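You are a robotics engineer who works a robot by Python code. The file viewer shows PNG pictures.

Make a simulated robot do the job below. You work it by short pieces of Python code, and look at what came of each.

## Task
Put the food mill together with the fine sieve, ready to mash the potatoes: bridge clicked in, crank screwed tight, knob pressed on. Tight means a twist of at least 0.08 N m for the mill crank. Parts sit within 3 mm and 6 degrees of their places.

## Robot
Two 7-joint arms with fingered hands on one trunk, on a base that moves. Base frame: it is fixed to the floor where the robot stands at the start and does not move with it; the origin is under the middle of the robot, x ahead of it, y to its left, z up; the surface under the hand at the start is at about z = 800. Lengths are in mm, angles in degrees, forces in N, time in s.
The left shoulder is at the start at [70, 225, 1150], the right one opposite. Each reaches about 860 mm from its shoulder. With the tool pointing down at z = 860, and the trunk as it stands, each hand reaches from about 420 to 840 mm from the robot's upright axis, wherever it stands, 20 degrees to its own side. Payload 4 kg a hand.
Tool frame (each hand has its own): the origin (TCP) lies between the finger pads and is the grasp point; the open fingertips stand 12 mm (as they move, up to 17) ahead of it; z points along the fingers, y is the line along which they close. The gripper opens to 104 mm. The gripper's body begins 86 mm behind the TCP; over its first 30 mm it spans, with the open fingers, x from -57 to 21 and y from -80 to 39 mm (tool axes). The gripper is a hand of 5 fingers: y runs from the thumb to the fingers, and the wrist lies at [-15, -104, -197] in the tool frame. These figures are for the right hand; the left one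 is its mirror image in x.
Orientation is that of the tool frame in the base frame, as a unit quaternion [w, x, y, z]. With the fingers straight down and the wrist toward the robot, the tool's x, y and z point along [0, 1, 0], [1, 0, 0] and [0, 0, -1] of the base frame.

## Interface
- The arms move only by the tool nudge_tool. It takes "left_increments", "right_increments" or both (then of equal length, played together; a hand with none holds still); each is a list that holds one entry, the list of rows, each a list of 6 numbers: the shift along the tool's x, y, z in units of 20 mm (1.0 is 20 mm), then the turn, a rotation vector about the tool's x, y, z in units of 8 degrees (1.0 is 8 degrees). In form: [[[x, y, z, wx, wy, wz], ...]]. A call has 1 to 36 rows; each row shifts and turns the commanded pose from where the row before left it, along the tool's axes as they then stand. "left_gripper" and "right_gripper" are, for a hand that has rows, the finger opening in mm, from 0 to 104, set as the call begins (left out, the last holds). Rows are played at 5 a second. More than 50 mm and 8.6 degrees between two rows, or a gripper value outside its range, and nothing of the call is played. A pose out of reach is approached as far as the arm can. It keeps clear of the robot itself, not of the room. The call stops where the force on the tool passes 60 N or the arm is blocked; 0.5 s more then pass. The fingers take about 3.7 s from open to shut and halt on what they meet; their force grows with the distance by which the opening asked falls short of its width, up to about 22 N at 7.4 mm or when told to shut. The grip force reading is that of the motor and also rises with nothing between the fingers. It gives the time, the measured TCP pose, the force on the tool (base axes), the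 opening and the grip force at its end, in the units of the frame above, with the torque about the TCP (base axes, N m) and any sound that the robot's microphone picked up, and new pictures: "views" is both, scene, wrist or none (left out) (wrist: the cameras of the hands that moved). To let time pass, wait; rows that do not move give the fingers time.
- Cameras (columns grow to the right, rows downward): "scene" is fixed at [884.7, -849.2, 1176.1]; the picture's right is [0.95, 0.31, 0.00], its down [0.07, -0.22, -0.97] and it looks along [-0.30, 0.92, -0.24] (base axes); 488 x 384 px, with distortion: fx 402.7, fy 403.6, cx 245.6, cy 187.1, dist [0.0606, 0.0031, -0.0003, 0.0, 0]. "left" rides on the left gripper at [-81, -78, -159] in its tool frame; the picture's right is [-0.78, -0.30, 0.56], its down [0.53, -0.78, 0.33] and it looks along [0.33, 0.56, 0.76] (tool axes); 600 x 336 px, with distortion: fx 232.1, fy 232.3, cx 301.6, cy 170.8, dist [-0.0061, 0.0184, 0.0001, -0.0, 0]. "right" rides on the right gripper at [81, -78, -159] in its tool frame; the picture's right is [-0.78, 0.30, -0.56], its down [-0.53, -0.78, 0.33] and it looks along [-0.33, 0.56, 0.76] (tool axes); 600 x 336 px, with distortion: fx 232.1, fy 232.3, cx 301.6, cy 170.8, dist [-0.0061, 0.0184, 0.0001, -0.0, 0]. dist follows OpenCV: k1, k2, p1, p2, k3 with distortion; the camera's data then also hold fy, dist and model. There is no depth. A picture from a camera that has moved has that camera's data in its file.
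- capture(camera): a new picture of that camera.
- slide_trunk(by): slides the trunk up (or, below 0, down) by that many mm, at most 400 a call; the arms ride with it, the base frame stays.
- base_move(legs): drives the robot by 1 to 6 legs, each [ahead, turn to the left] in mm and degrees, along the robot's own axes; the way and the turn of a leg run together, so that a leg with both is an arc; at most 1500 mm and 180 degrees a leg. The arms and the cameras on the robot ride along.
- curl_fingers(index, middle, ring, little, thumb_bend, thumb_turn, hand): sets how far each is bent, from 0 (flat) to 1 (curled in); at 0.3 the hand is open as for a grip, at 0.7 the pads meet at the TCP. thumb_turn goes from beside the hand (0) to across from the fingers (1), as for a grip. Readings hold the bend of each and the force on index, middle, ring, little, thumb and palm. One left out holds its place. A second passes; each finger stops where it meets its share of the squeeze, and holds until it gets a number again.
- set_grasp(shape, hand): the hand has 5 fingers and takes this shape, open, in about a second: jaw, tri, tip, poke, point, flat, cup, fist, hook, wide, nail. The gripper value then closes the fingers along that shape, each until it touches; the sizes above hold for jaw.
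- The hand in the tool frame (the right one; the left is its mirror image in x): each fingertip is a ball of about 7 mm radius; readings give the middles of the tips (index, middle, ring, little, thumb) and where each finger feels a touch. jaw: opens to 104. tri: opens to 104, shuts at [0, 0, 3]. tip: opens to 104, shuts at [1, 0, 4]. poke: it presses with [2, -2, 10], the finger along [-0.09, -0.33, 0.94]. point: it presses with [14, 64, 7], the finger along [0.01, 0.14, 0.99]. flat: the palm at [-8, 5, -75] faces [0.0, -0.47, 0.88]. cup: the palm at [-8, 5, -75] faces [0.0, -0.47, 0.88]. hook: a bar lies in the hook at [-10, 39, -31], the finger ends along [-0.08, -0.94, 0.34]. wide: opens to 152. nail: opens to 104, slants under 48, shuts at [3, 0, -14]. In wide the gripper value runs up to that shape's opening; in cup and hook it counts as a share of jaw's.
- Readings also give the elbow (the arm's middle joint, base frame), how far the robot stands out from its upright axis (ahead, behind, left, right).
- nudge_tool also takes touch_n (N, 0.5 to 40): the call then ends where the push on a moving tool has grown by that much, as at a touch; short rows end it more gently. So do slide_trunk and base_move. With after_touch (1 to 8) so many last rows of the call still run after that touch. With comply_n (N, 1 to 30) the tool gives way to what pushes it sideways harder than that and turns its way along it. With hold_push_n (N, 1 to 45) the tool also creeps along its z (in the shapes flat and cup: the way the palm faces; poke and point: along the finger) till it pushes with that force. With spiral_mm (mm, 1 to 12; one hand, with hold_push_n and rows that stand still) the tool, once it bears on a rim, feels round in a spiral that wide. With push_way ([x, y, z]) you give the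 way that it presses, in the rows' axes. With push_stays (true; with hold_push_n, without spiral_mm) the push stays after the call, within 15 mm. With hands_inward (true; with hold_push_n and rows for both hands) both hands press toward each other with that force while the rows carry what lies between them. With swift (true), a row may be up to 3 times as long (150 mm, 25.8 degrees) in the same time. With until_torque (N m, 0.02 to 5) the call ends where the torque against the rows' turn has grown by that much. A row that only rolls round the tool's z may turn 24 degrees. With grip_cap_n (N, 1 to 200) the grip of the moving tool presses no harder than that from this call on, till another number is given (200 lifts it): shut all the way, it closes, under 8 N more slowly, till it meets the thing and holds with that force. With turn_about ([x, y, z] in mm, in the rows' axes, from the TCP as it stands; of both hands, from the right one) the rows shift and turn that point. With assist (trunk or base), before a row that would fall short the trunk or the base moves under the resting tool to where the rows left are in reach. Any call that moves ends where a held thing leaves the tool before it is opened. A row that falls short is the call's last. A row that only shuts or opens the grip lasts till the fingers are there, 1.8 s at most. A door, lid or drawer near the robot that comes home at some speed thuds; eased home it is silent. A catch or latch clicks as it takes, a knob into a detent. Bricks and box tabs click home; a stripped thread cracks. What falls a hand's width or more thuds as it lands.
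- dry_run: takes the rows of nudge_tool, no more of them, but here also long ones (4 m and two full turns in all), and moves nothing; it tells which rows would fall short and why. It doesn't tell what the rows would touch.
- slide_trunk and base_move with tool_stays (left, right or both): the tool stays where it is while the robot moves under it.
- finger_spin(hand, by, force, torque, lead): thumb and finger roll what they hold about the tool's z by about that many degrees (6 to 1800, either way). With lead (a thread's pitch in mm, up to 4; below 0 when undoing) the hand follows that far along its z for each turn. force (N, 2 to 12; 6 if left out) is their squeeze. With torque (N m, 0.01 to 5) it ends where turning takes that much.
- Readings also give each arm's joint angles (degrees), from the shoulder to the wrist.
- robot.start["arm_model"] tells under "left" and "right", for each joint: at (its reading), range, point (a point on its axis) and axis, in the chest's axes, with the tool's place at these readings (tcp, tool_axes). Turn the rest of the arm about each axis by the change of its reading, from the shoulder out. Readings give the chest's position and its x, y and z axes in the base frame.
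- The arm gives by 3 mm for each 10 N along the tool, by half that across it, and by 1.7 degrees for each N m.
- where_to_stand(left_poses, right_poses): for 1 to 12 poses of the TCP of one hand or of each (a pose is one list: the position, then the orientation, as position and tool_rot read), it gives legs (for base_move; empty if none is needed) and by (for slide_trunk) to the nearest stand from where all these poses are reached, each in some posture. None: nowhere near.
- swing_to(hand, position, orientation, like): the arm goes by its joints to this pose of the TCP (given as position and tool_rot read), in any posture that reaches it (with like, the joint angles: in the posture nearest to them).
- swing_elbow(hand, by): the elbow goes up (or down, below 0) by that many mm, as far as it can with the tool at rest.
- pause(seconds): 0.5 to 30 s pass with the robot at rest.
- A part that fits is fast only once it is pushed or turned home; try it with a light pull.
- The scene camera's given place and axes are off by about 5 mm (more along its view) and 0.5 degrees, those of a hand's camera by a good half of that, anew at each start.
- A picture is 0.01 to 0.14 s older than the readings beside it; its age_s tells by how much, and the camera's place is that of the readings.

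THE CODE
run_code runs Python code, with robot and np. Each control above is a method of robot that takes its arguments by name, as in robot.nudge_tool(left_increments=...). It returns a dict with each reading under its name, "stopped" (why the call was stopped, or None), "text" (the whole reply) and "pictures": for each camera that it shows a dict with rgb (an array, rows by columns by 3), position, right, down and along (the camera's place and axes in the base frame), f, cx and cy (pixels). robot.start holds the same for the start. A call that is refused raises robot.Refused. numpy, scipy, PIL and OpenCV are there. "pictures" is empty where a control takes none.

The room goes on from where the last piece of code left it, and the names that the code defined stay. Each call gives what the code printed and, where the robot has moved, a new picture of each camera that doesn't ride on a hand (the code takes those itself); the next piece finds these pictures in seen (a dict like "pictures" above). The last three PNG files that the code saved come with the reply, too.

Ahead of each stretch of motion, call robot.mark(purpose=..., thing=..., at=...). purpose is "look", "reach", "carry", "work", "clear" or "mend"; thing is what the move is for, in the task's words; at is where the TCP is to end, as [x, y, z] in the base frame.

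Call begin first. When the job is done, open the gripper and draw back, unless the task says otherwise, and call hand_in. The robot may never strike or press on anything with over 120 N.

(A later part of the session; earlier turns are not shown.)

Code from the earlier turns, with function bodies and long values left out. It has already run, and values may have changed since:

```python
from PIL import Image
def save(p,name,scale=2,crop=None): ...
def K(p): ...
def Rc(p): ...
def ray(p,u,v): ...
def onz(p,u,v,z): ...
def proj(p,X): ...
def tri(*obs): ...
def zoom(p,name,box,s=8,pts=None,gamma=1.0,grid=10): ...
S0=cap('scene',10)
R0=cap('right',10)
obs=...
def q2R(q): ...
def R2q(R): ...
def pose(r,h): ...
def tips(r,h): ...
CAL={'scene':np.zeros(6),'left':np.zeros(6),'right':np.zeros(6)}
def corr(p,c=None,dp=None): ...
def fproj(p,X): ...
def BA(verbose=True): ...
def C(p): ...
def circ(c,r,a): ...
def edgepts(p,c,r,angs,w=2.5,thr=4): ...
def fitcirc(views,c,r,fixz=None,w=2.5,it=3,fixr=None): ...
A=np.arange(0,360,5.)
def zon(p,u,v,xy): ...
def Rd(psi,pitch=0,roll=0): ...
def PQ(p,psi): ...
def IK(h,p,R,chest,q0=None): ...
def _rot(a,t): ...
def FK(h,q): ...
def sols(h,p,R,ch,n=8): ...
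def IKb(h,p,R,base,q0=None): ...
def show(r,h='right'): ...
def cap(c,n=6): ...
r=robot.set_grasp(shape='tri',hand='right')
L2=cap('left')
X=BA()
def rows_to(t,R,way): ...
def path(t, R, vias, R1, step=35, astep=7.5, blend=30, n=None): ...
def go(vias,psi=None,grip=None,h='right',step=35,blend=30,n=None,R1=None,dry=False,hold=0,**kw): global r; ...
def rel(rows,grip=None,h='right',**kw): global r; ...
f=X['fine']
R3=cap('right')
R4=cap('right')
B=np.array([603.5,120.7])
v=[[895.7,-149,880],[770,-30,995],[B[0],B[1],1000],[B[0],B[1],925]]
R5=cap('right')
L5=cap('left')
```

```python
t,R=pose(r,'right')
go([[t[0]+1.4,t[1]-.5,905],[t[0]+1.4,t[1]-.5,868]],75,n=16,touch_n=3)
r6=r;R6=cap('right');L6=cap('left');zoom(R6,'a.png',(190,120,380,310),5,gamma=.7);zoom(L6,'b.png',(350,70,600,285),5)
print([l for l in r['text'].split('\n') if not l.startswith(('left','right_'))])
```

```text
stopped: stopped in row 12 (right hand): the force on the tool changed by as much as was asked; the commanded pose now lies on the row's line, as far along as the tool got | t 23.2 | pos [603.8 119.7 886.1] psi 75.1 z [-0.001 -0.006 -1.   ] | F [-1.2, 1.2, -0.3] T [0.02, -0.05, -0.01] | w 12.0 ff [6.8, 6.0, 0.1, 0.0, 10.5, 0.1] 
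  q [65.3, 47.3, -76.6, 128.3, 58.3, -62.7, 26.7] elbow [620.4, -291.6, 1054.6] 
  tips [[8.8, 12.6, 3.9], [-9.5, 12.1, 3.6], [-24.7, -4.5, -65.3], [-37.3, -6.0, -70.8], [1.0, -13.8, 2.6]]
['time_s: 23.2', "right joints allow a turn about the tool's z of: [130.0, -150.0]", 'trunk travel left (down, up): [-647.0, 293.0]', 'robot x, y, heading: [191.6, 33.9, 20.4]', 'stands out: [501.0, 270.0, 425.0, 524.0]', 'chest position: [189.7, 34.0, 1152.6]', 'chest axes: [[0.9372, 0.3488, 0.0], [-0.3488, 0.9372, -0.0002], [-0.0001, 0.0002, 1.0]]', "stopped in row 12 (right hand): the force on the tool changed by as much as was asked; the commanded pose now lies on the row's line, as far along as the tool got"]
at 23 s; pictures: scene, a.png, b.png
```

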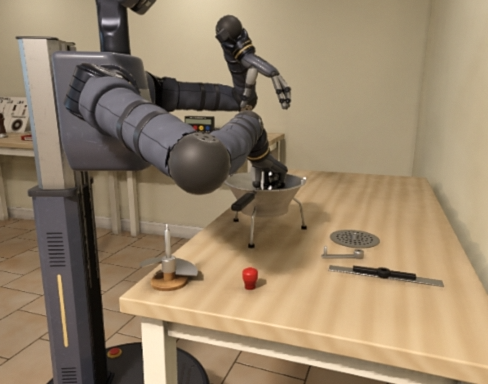

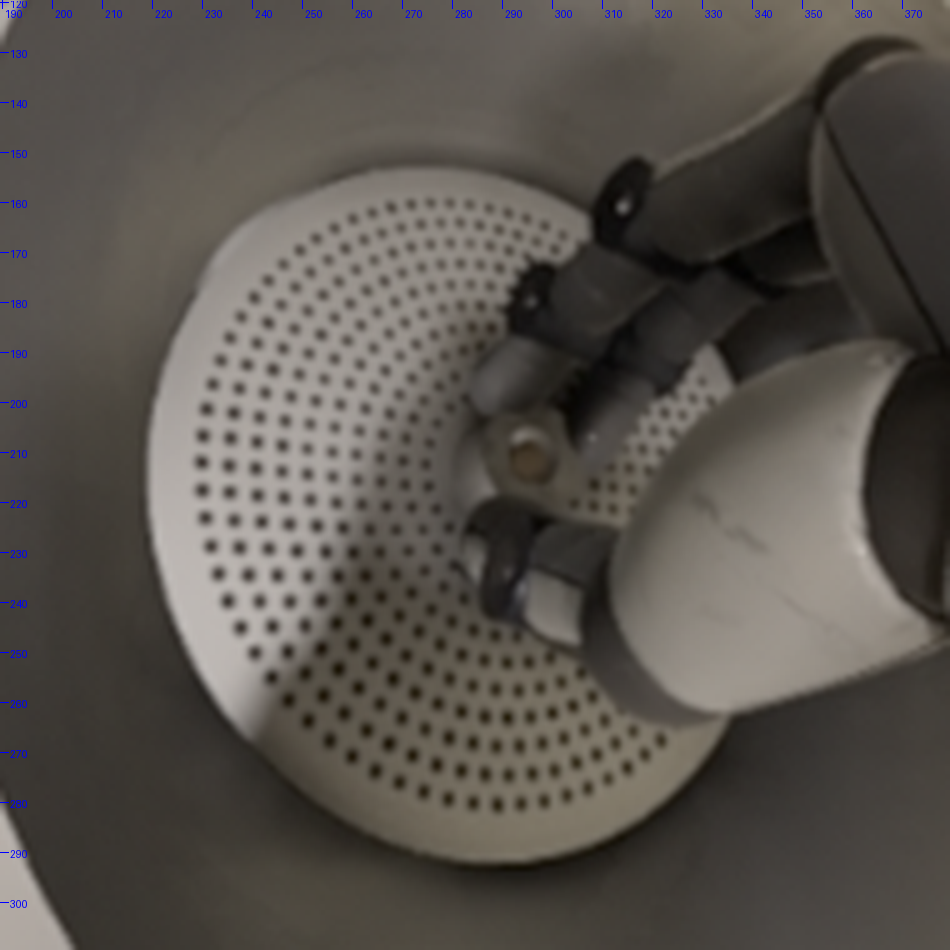

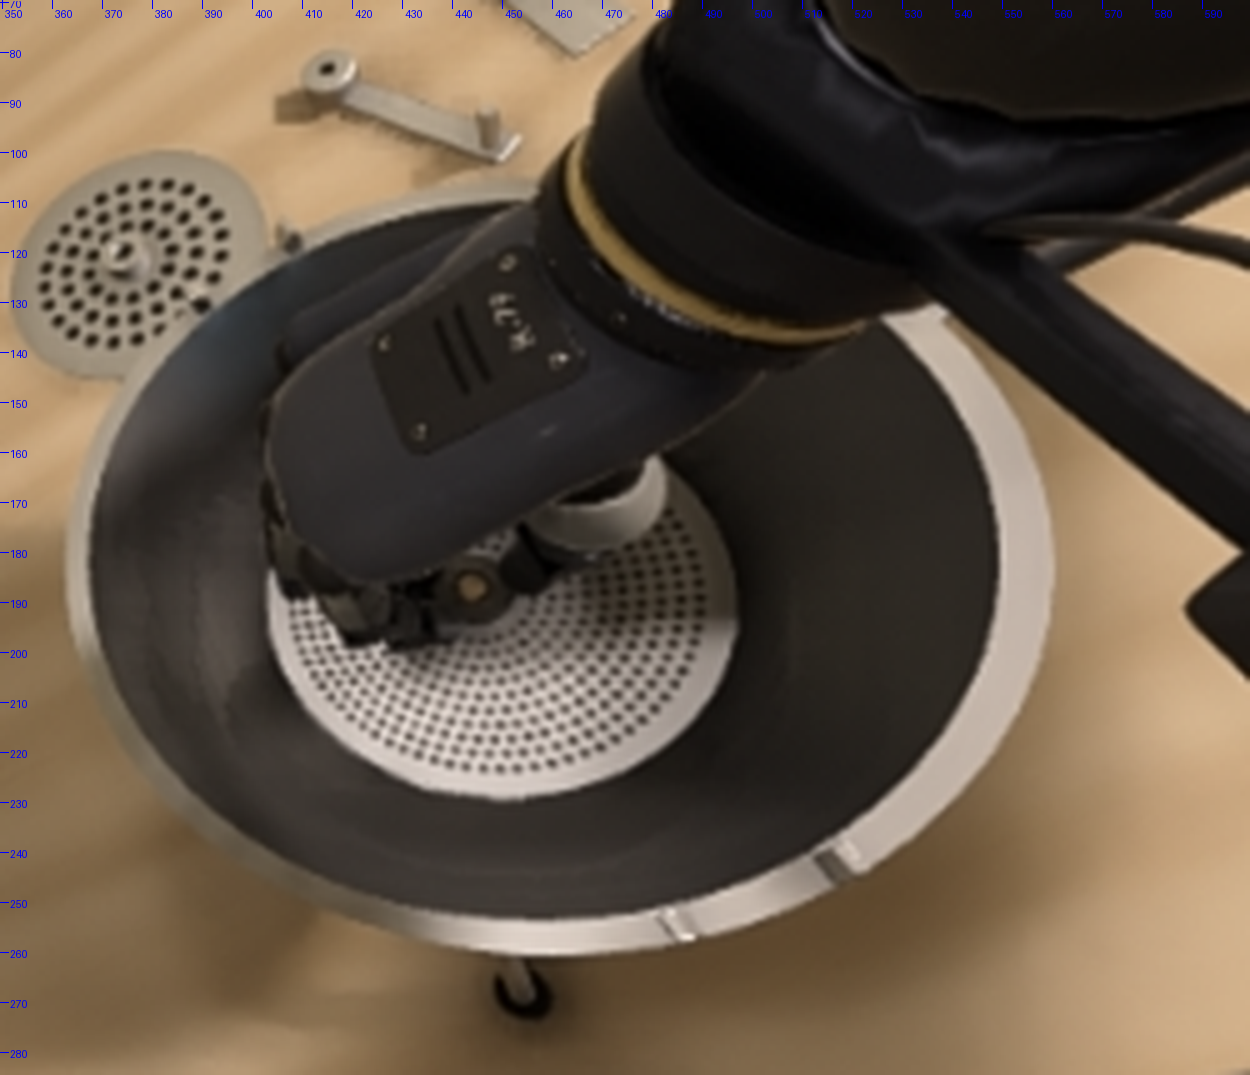

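```python
print('L rim',fitcirc([(L6,np.arange(20,265,4.))],[603,120,938.3],98.3,fixz=938.3))
t,R=pose(r,'right')
go([[t[0]-.7,t[1]+.7,884],[t[0]-.7,t[1]+.7,868]],None,n=9,touch_n=4)
r6=r;R6=cap('right');L6=cap('left');zoom(R6,'a.png',(190,120,380,310),5,gamma=.7);zoom(L6,'b.png',(350,70,600,285),5)
print('L rim',fitcirc([(L6,np.arange(20,265,4.))],[603,120,938.3],98.3,fixz=938.3))
```

```text
L rim (array([602.9 , 119.59, 938.3 ,  98.2 ]), 0.08, 62)
stopped: stopped in row 6 (right hand): the force on the tool changed by as much as was asked; the commanded pose now lies on the row's line, as far along as the tool got | t 25.0 | pos [604.1 119.7 878.3] psi 74.8 z [-0.001 -0.004 -1.   ] | F [-0.8, 0.2, 1.0] T [0.03, 0.03, 0.0] | w 13.4 ff [8.1, 6.5, 0.0, 0.0, 13.2, 0.0] 
  q [64.3, 47.2, -77.0, 127.8, 57.0, -62.0, 26.6] elbow [617.5, -291.4, 1050.0] 
  tips [[8.6, 12.6, 3.0], [-9.2, 11.9, 2.3], [-24.7, -4.5, -65.3], [-37.3, -6.0, -70.8], [-0.4, -14.2, 2.0]]
L rim (array([602.9 , 119.49, 938.3 ,  98.18]), 0.07, 62)
at 25 s; pictures: scene, a.png, b.png
```

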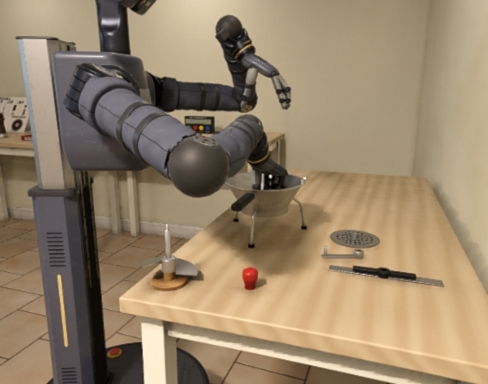

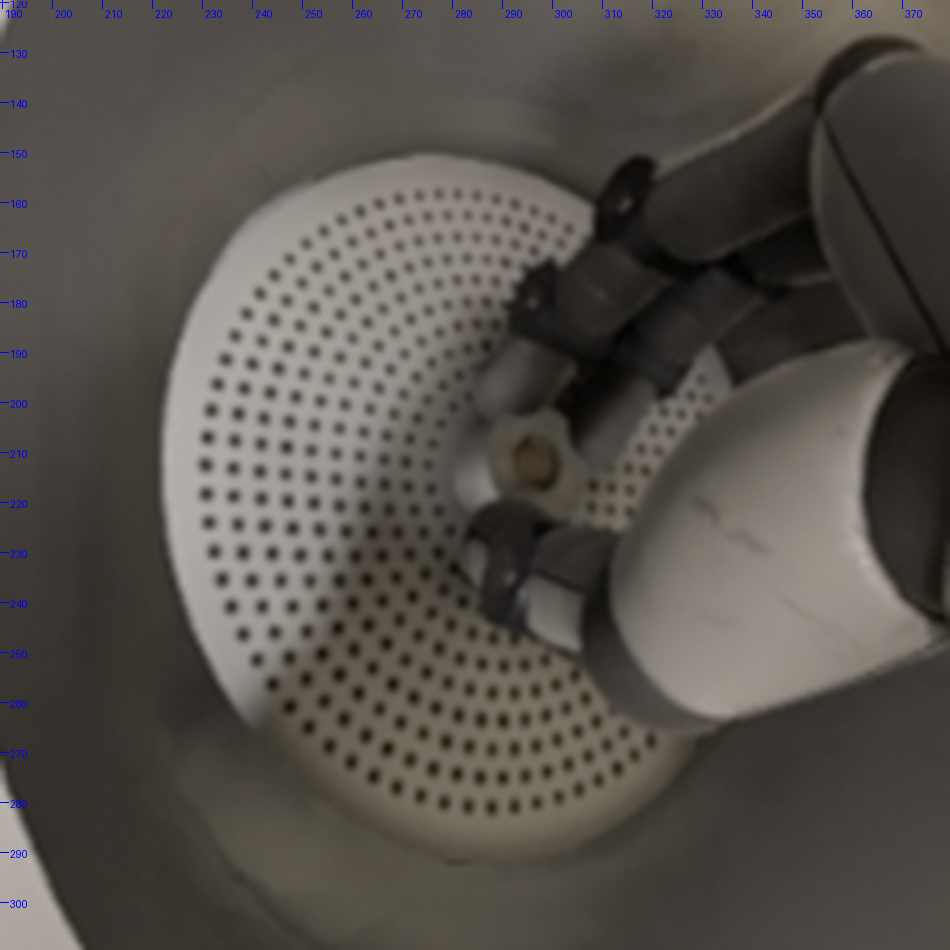

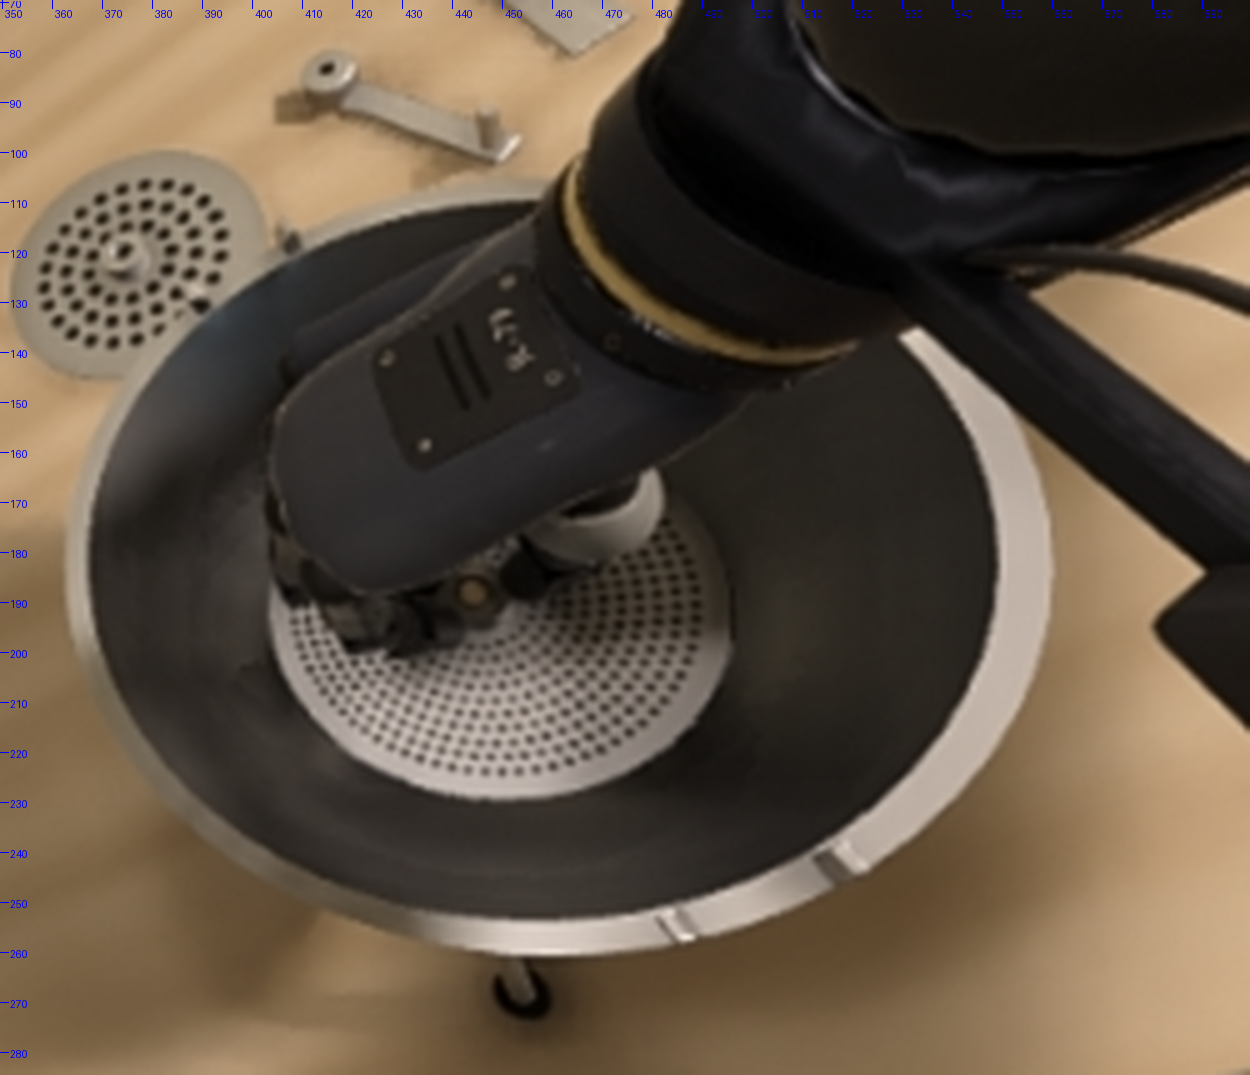

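```python
for z in (855,860,865,870):
    print(z,'hole',fitcirc([(L2,A)],[603,119.6,z],52,fixz=z),'ledge',fitcirc([(L2,A)],[603,119.6,z],61.5,fixz=z),'sieve',fitcirc([(L6,np.arange(75,260,4.))],[603,119.6,z],60.7,fixz=z))
a=zoom(L2,None,(395,145,505,240),8);b=zoom(L6,None,(395,145,505,240),8)
im=Image.new('RGB',(a.width*2,a.height));im.paste(a,(0,0));im.paste(b,(a.width,0));im.save('a.png')
```

```text
855 hole (array([604.03, 119.22, 855.  ,  52.49]), 0.32, 72) ledge (array([605.6 , 118.93, 855.  ,  62.28]), 0.42, 72) sieve (array([605.92, 118.46, 855.  ,  62.11]), 0.15, 47)
860 hole (array([602.64, 119.67, 860.  ,  51.84]), 0.3, 72) ledge (array([604.23, 119.34, 860.  ,  61.54]), 0.42, 72) sieve (array([604.55, 118.88, 860.  ,  61.38]), 0.14, 47)
865 hole (array([601.27, 120.06, 865.  ,  51.21]), 0.28, 72) ledge (array([602.84, 119.75, 865.  ,  60.8 ]), 0.4, 72) sieve (array([603.17, 119.29, 865.  ,  60.65]), 0.15, 47)
870 hole (array([599.93, 120.47, 870.  ,  50.6 ]), 0.3, 72) ledge (array([601.46, 120.16, 870.  ,  60.07]), 0.4, 72) sieve (array([601.78, 119.71, 870.  ,  59.91]), 0.15, 47)
at 25 s; pictures: a.png
```

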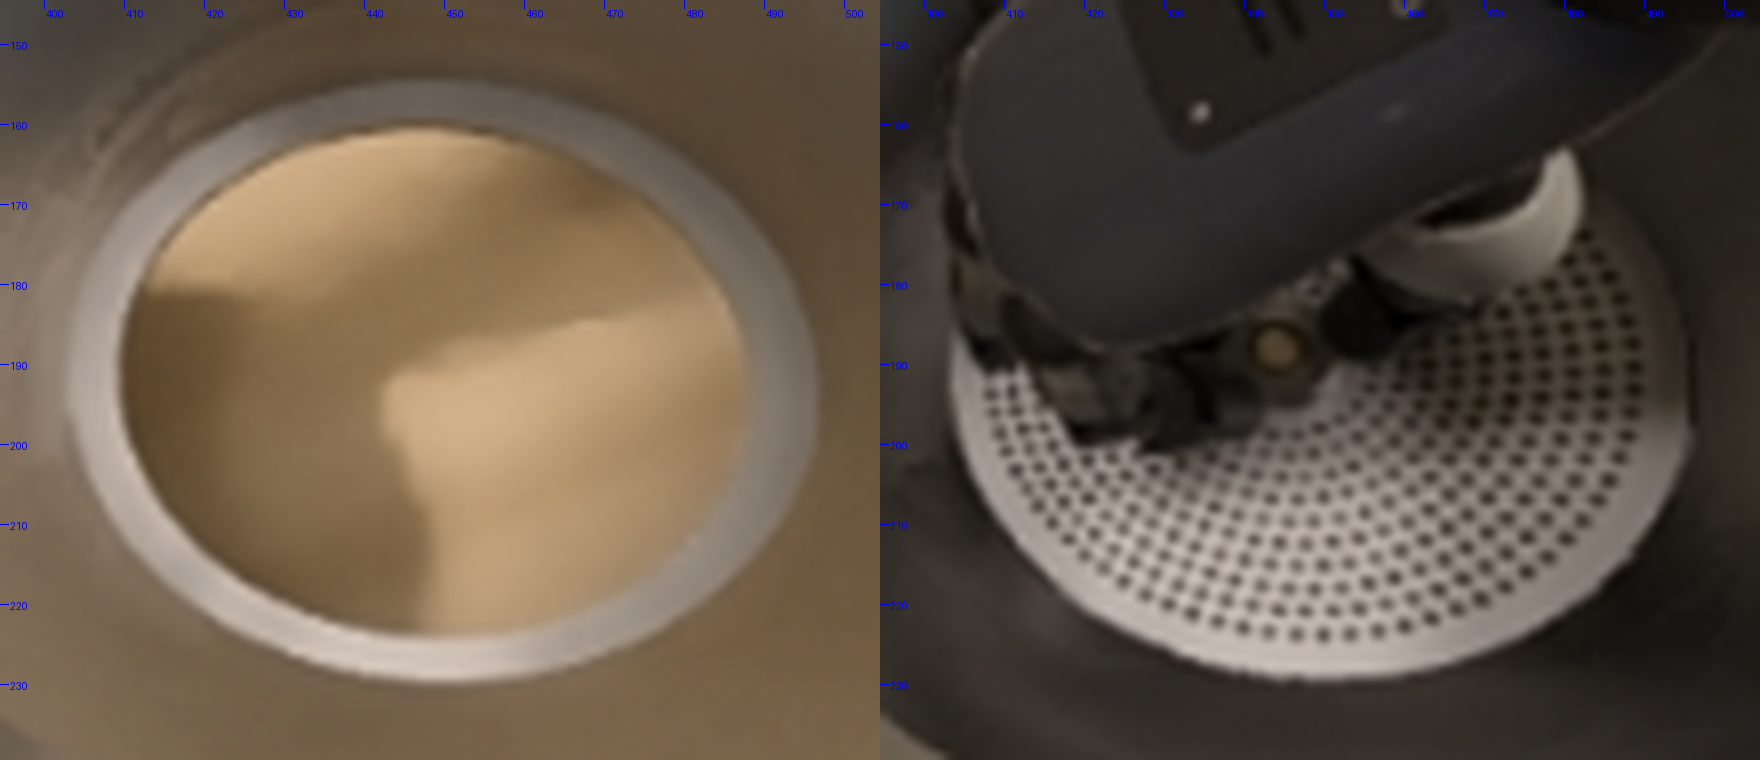

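```python
robot.mark(purpose='work',thing='fine sieve',at=[604,120,875])
def tail(r): print([l for l in r['text'].split('\n') if not l.startswith(('left','right_','chest','trunk','robot x','stands','time_s'))], r.get('right_mean force'))
rel([[0,0,0]]*5,hold_push_n=6);tail(r)
L6=cap('left');print('sieve',fitcirc([(L6,np.arange(75,260,4.))],[603,119.6,865],60.7,fixz=865))
R6=cap('right');zoom(R6,'a.png',(190,120,380,310),5,gamma=.7)
```

```text
stopped: None | t 26.4 | pos [604.4 119.9 878.1] psi 74.8 z [-0.001 -0.004 -1.   ] | F [-0.3, -1.3, 5.3] T [0.01, -0.01, -0.01] | w 13.1 ff [8.2, 7.4, 0.0, 0.1, 17.4, 0.0] 
  q [64.2, 47.2, -77.0, 127.8, 56.9, -61.9, 26.5] elbow [617.5, -291.4, 1050.0] 
  tips [[8.6, 12.6, 3.0], [-9.2, 10.7, 2.9], [-24.7, -4.5, -65.3], [-37.3, -6.0, -70.8], [-0.4, -14.2, 2.0]]
["right joints allow a turn about the tool's z of: [130.0, -170.0]"] [-0.23, -0.51, 4.54]
sieve (array([604.94, 119.89, 865.  ,  60.88]), 0.22, 47)
at 26 s; pictures: scene, a.png
```

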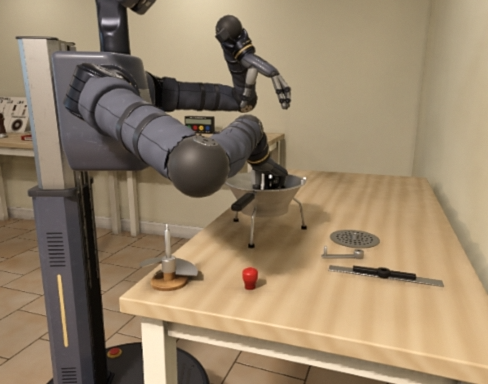

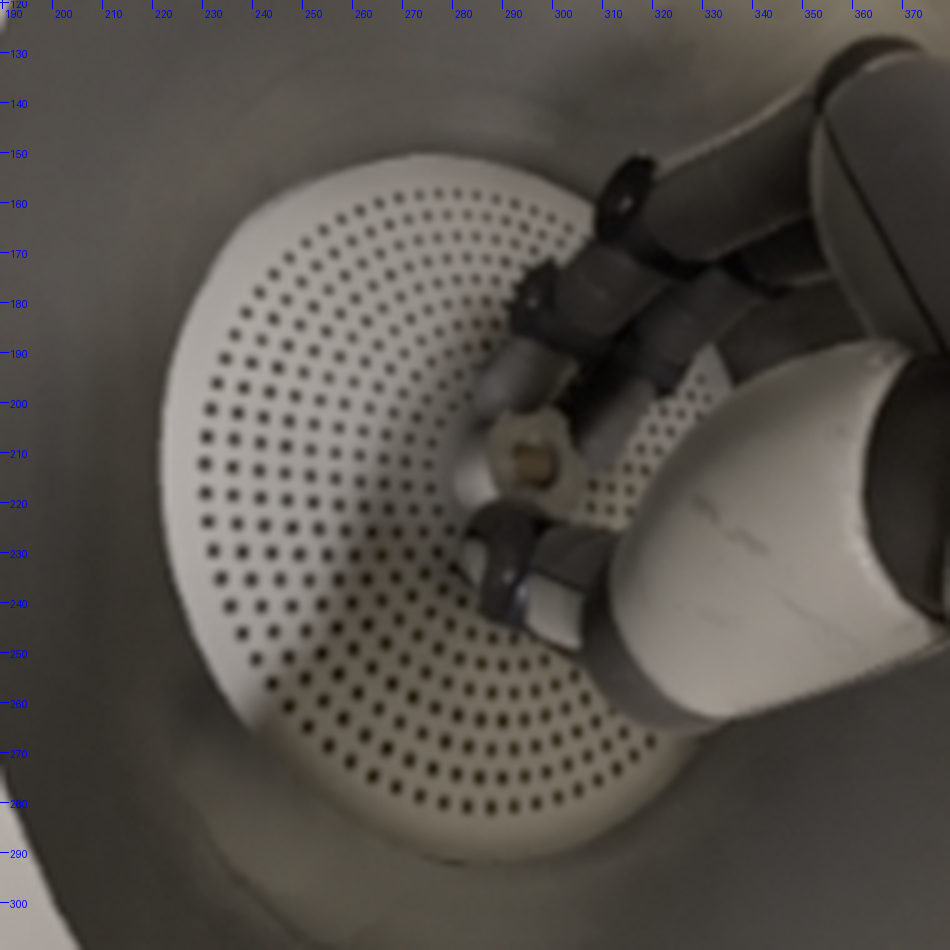

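```python
seat_sieve=pose(r,'right')[0]
print('blade high end',tri((C(R0),234.5,292),(C(S0),139.5,265.5)))
for z in (840,845,850): print(onz(C(R0),234.5,292,z),proj(C(S0),onz(C(R0),234.5,292,z)))
robot.mark(purpose='clear',thing='fine sieve',at=[604,120,990])
rel([[0,0,-.5],[0,0,-.5],[0,0,0],[0,0,0]],grip=36)
s=X['shafttop']
robot.mark(purpose='reach',thing='mill rotor (blade with shaft)',at=[s[0],s[1],850])
t,R=pose(r,'right')
v=[[t[0],t[1],1005],[540,-110,1000],[s[0],s[1],985],[s[0],s[1],950]]
go(v,100,dry=True,blend=50)
```

```text
blade high end (array([ 479.96870412, -258.4433363 ,  851.82564767]), [2.164046237223862, 2.1640462372239293])
[ 482.50861484 -261.50126848  840.        ] [[141.36378517 272.40284554]]
[ 482.20493805 -259.69787263  845.        ] [[141.61908707 269.44270994]]
[ 481.90126127 -257.89447678  850.        ] [[141.87326723 266.48836613]]
stopped: None | t 28.5 | pos [606.  121.  877.9] psi 74.8 z [-0.001 -0.004 -1.   ] | F [-0.6, -0.7, 5.9] T [-0.04, -0.01, -0.01] | w 34.6 ff [2.6, 0.6, 0.0, 0.1, 2.2, 0.1] 
  q [64.2, 47.3, -76.9, 127.8, 57.0, -61.8, 26.4] elbow [616.9, -292.9, 1051.8] 
  tips [[8.9, 23.1, 3.6], [-9.5, 25.1, 4.1], [-24.9, -7.0, -57.1], [-35.8, -7.7, -63.2], [0.0, -27.0, 3.2]]
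18 every row is in reach
right fingertips at the last pose, as now bent (base frame): [[496.0, -190.0, 944.0], [513.0, -184.0, 944.0], [534.0, -213.0, 1005.0], [545.0, -212.0, 1011.0], [514.0, -237.0, 945.0]]
at 29 s; pictures: scene
```

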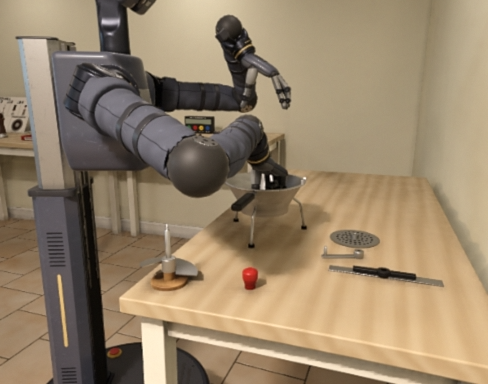

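```python
go(v,100,blend=50,grip=44)
r7=r;R7=cap('right');L7=cap('left');S7=cap('scene');save(R7,'a.png',2.5);zoom(L7,'b.png',(350,70,600,285),5)
zoom(R7,'c.png',(190,140,380,310),5,proj(C(R7),[s,[s[0],s[1],851],[s[0],s[1],908],X['blade1']]),gamma=.8)
```

```text
stopped: None | t 32.6 | pos [ 507.8 -211.1  947.7] psi 100.2 z [ 0.003  0.006 -1.   ] | F [-0.2, 0.2, 0.9] T [0.01, 0.02, -0.02] | w 44.5 ff [0.0, 0.1, 0.0, 0.0, 0.1, 0.1] 
  q [73.0, 124.1, -81.8, 139.2, 128.5, -65.6, -75.9] elbow [284.4, -477.0, 1205.0] 
  tips [[9.2, 28.5, 4.1], [-9.4, 28.8, 3.8], [-25.4, -7.2, -55.1], [-37.6, -7.7, -62.3], [0.3, -30.7, 2.7]]
at 33 s; pictures: scene, a.png, b.png, c.png
```

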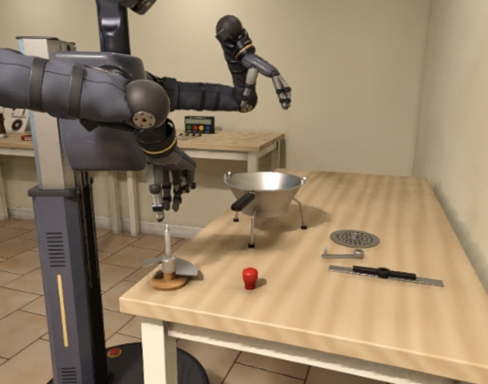

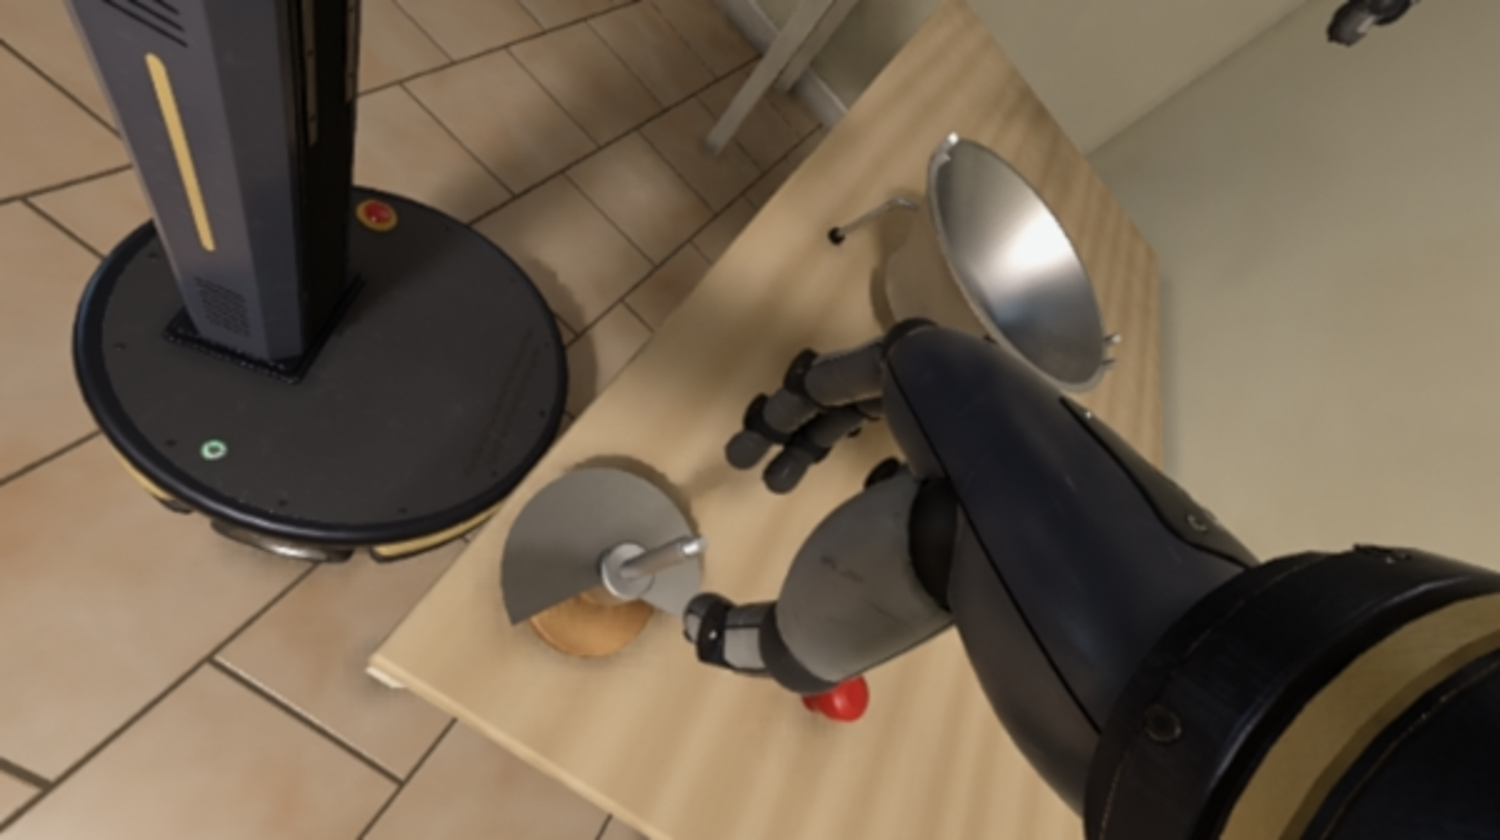

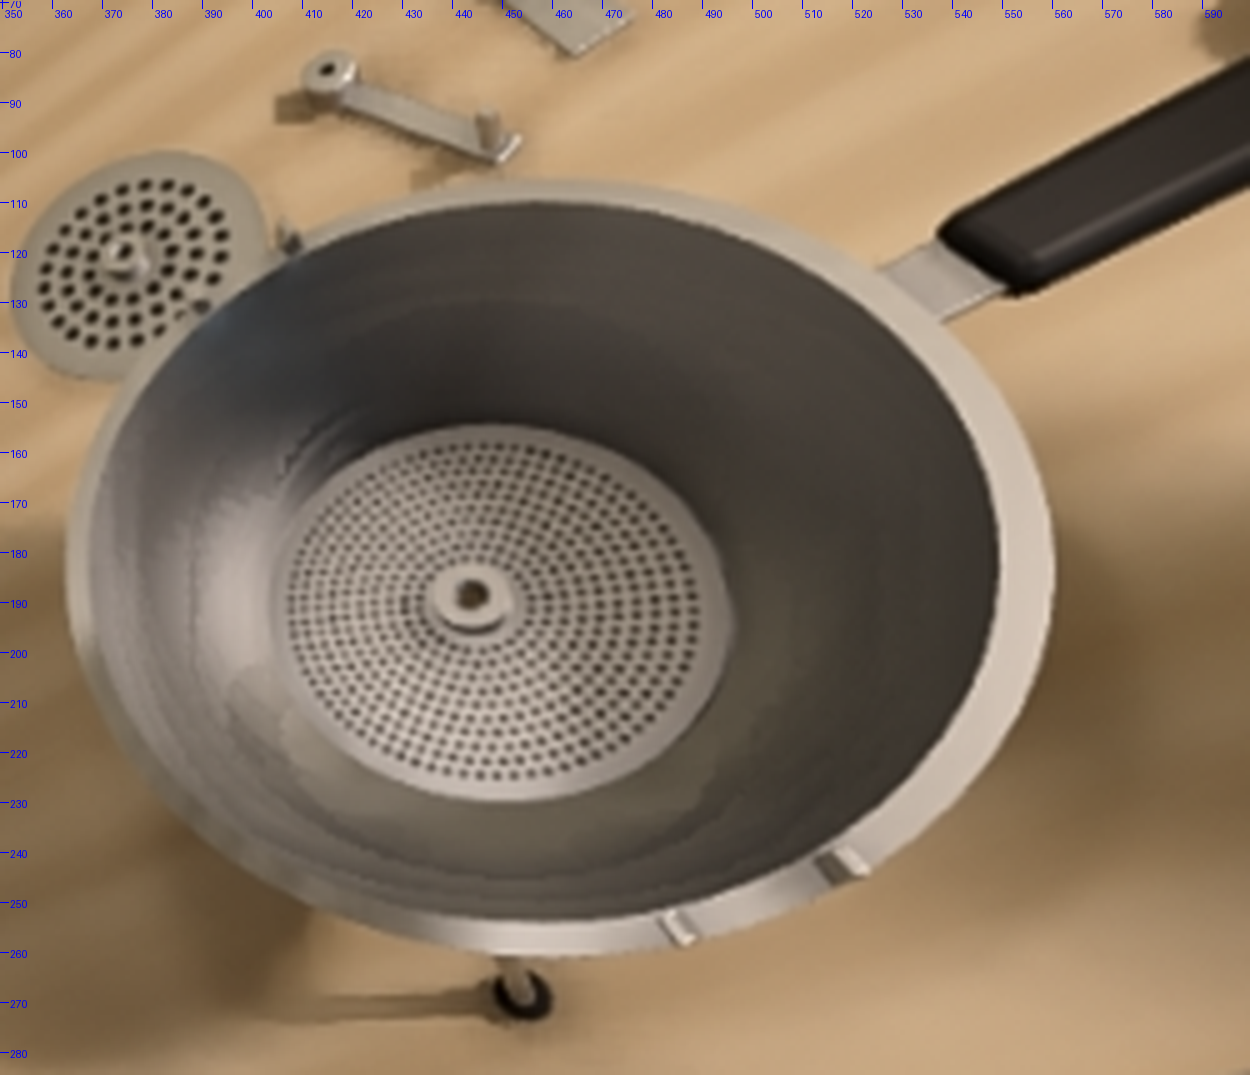

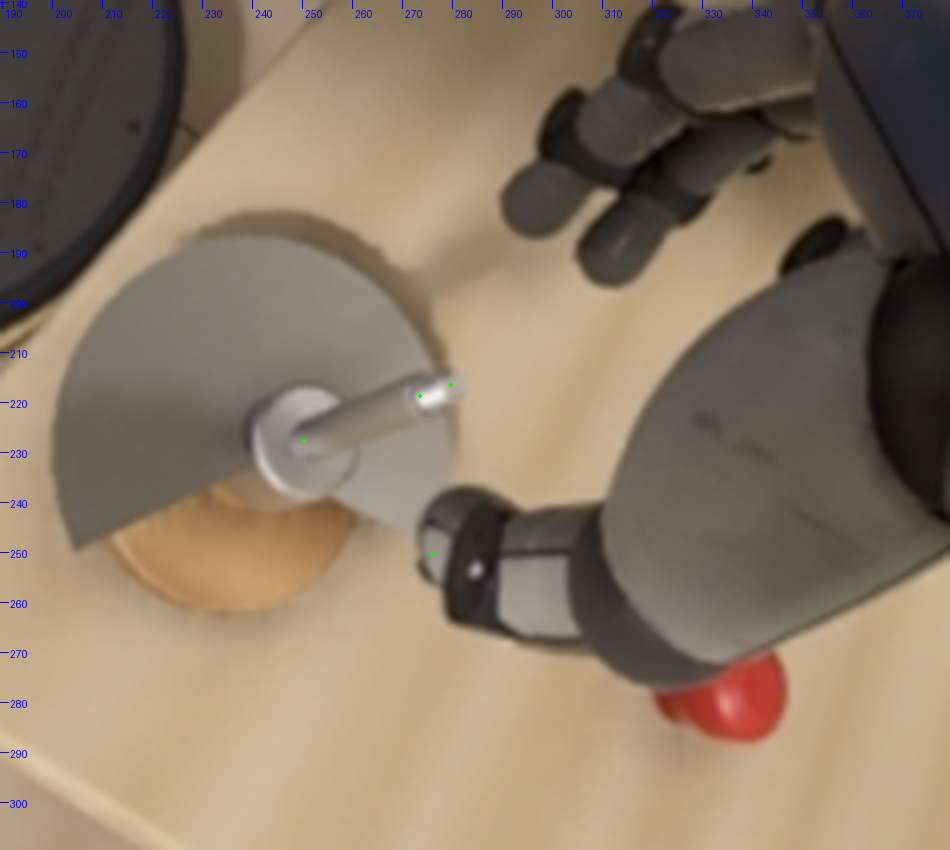

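```python
obs['shafttop'].append((R7,279.6,216.5,.7))
obs['blade2']=[(R0,234.5,292),(R7,204.8,249.8)]
obs['hubtop']=[(R0,217.3,265.1),(R7,250.7,227.8),(S0,168,257.5,.7)]
obs['foot2'].append((R7,334.3,94));
X=BA(False);print(CAL,[X[k].round(1) for k in ('shafttop','hubtop','blade2')])
hb=X['hubtop']
go([[hb[0]+.2,hb[1]-1,872]],100,n=6)
t,R=pose(r,'right')
go([[t[0],t[1],849]],None,n=6,touch_n=2.5)
r8=r;R8=cap('right');S8=cap('scene');zoom(R8,'a.png',(190,120,400,310),5,gamma=.7);zoom(S8,'b.png',(125,190,215,300),8,gamma=.7)
```

```text
{'scene': array([-2.57100411,  0.76805198,  2.33871316,  0.60174307,  0.35021955,
        0.2209161 ]), 'left': array([ 2.29355943,  0.07114657,  3.83172812, -0.06432341,  0.0075624 ,
       -0.13451937]), 'right': array([-0.47700543,  1.49716675, -1.74597305,  0.06185995, -0.2942026 ,
       -0.10266604])} [array([ 508.8, -209.7,  919.8]), array([ 508.9, -209.8,  851.3]), array([ 482.1, -256.6,  853.1])]
stopped: None | t 34.2 | pos [ 510.  -211.1  872.1] psi 100.1 z [-0.008 -0.005 -1.   ] | F [-0.7, 0.0, 0.6] T [0.0, -0.03, 0.0] | w 44.5 ff [0.1, 0.0, 0.0, 0.0, 0.0, 0.0] 
  q [69.5, 118.0, -96.2, 136.5, 118.7, -53.3, -80.3] elbow [316.8, -479.9, 1197.5] 
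  tips [[9.2, 28.5, 4.1], [-9.4, 28.8, 3.8], [-25.4, -7.2, -55.1], [-37.6, -7.7, -62.3], [0.3, -30.7, 2.7]]
stopped: None | t 35.9 | pos [ 509.7 -211.   849.6] psi 100.1 z [-0.008 -0.005 -1.   ] | F [0.3, 0.5, 0.2] T [-0.02, 0.03, -0.03] | w 44.5 ff [0.0, 0.1, 0.0, 0.0, 0.0, 0.0] 
  q [68.2, 115.7, -100.1, 134.9, 116.8, -49.4, -81.9] elbow [329.8, -477.9, 1192.1] 
  tips [[9.2, 28.5, 4.1], [-9.4, 28.8, 3.8], [-25.4, -7.2, -55.1], [-37.6, -7.7, -62.3], [0.3, -30.7, 2.7]]
at 36 s; pictures: scene, a.png, b.png
```

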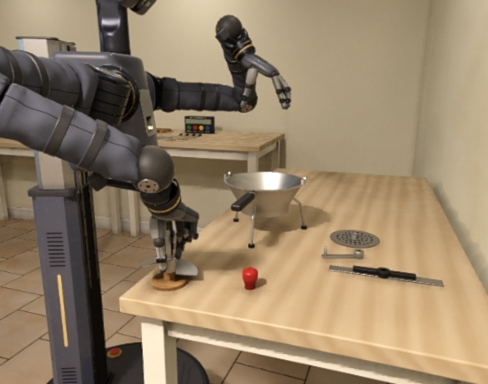

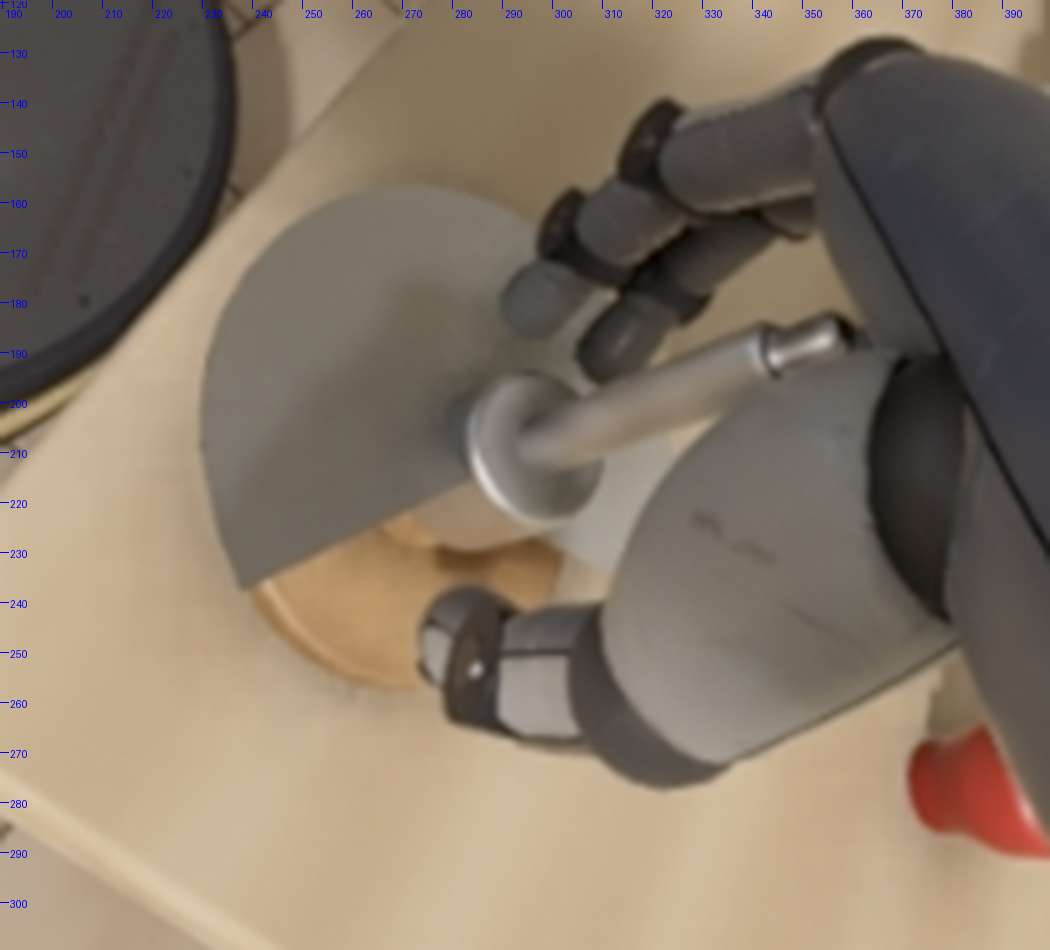

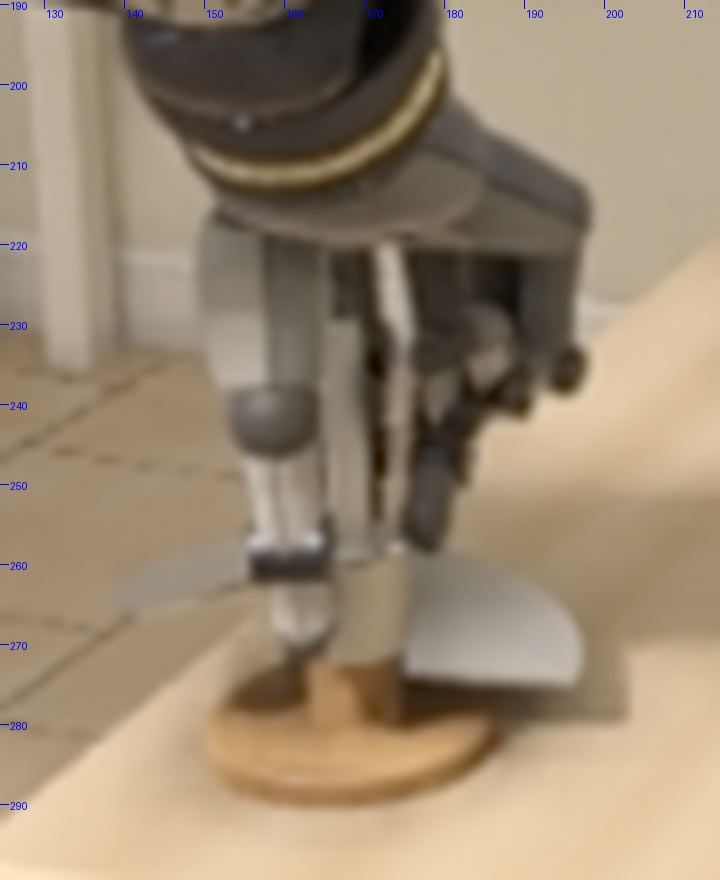

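```python
rel([[0,0,.5],[0,0,.5]]+[[0,0,0]]*3,grip=11)
r9=r;R9=cap('right')
robot.mark(purpose='carry',thing='mill rotor (blade with shaft)',at=[604,120,901])
t,R=pose(r,'right')
go([[t[0],t[1],t[2]+40]],None,n=6)
r10=r;R10=cap('right');S10=cap('scene')
def side(ims,name):
    im=Image.new('RGB',(sum(a.width for a in ims),max(a.height for a in ims)));x=0
    for a in ims: im.paste(a,(x,0));x+=a.width
    im.save(name)
side([zoom(p,None,(220,150,370,265),6,gamma=.7) for p in (R9,R10)],'a.png');zoom(S10,'b.png',(125,180,215,300),8,gamma=.7)
```

```text
stopped: None | t 37.7 | pos [ 509.3 -210.6  848.2] psi 100.1 z [-0.008 -0.005 -1.   ] | F [-0.4, -0.2, -0.9] T [0.02, 0.01, 0.0] | w 20.3 ff [9.7, 7.5, 0.0, 0.1, 17.2, 0.0] 
  q [68.1, 115.5, -100.4, 134.7, 116.8, -49.2, -82.2] elbow [330.7, -480.3, 1194.9] 
  tips [[10.2, 16.6, 4.0], [-9.9, 16.1, 3.0], [-25.2, -5.9, -64.1], [-35.9, -6.2, -70.3], [0.0, -16.0, 2.3]]
stopped: None | t 39.3 | pos [ 509.5 -211.6  888.2] psi 100.2 z [-0.008 -0.005 -1.   ] | F [-0.3, -0.4, -1.4] T [-0.01, 0.02, 0.0] | w 19.6 ff [10.8, 7.5, 0.0, 0.1, 18.2, 0.1] 
  q [69.5, 119.6, -93.0, 137.5, 120.5, -55.8, -79.4] elbow [305.8, -480.4, 1203.0] 
  tips [[10.2, 16.6, 4.0], [-9.9, 16.1, 3.0], [-24.9, -4.0, -66.1], [-36.4, -4.9, -70.5], [0.0, -16.0, 2.3]]
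at 39 s; pictures: scene, a.png, b.png
```

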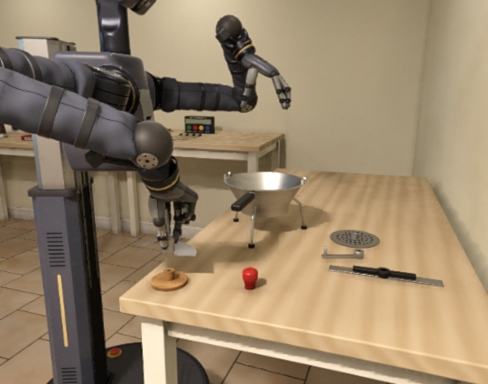

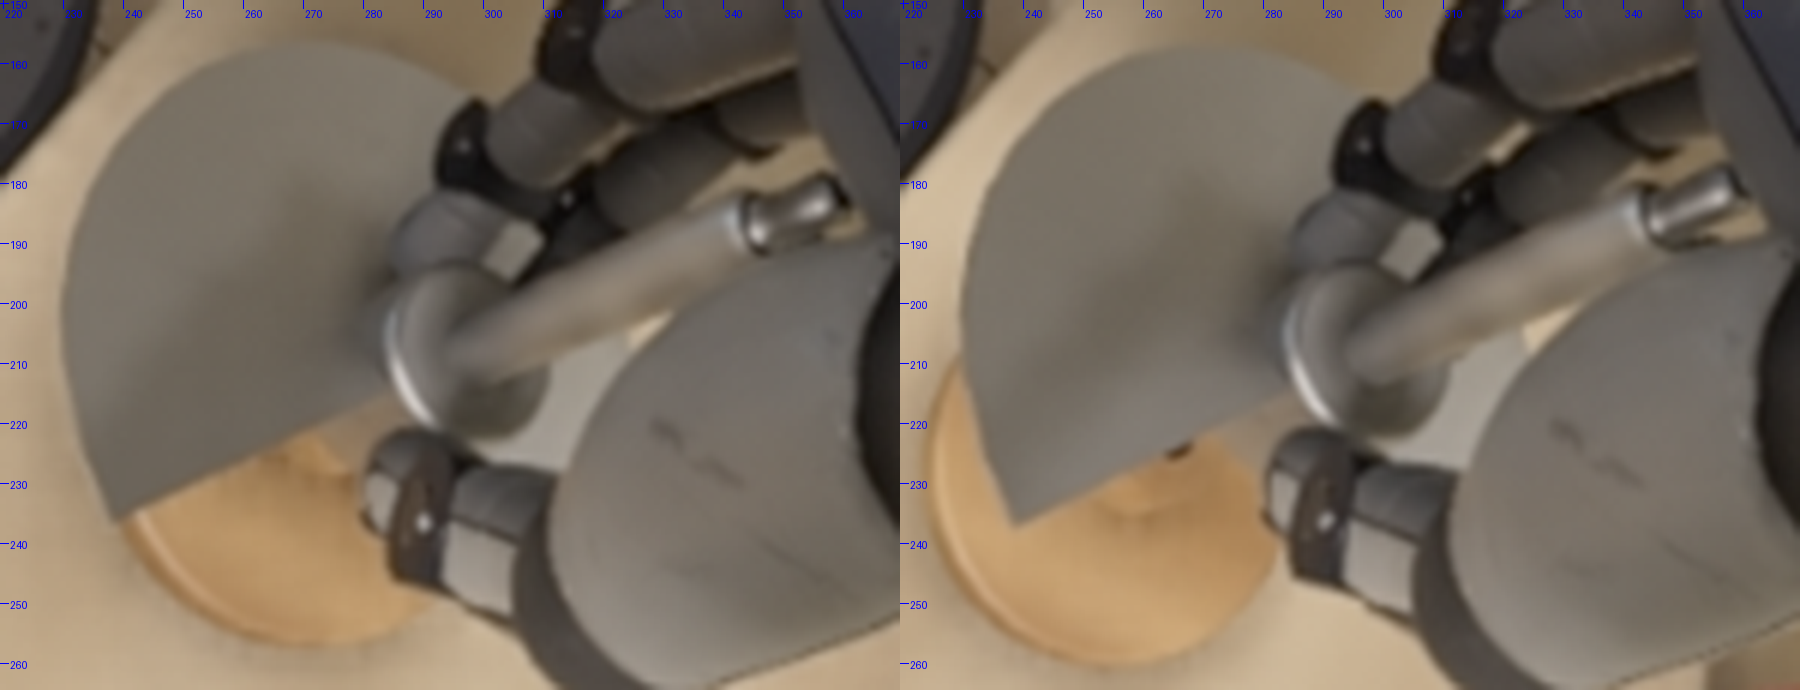

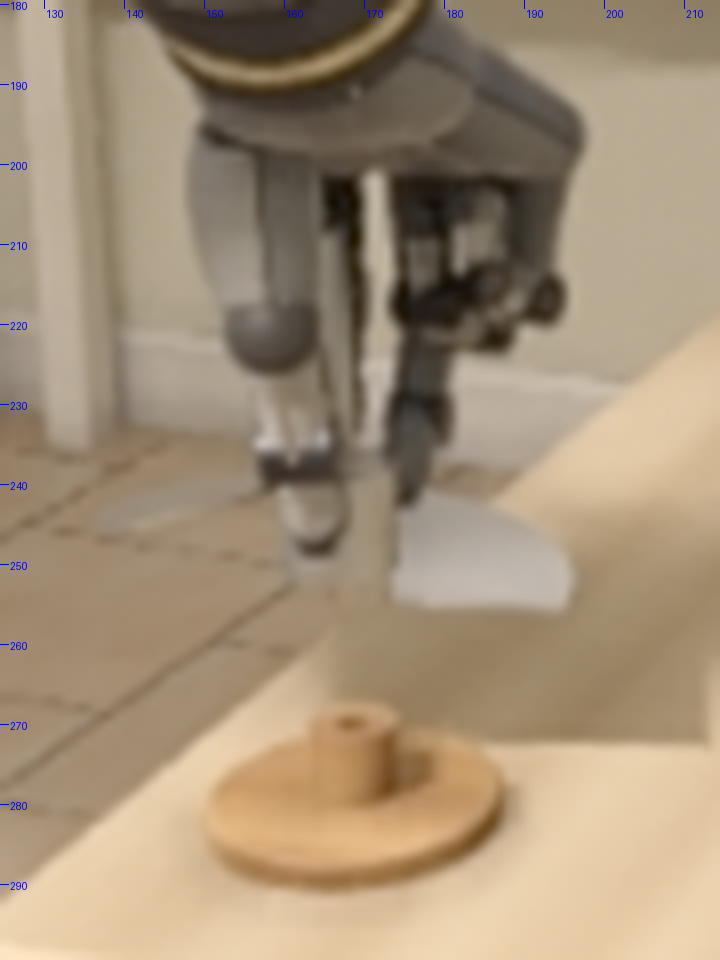

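```python
t,R=pose(r,'right')
v=[[t[0],t[1],1010],[604.3,119.3,1020],[604.3,119.3,922]]
go(v,80,blend=50)
r11=r;R11=cap('right');L11=cap('left');S11=cap('scene')
side([zoom(p,None,(220,150,370,265),6,gamma=.7) for p in (R10,R11)],'a.png');zoom(L11,'b.png',(390,130,510,240),9,gamma=.7);save(R11,'c.png',2.5)
```

```text
stopped: None | t 43.5 | pos [604.6 120.3 922.5] psi 80.1 z [ 0.004  0.002 -1.   ] | F [-0.3, 0.6, -0.9] T [-0.03, -0.03, -0.03] | w 18.7 ff [12.9, 11.2, 0.1, 0.0, 18.3, 0.0] 
  q [65.4, 46.9, -69.0, 128.3, 66.8, -66.7, 18.5] elbow [622.2, -291.9, 1058.3] 
  tips [[9.3, 16.9, 3.7], [-8.8, 16.0, 2.8], [-24.9, -4.0, -66.1], [-36.4, -4.9, -70.5], [0.0, -16.0, 2.3]]
at 44 s; pictures: scene, a.png, b.png, c.png
```

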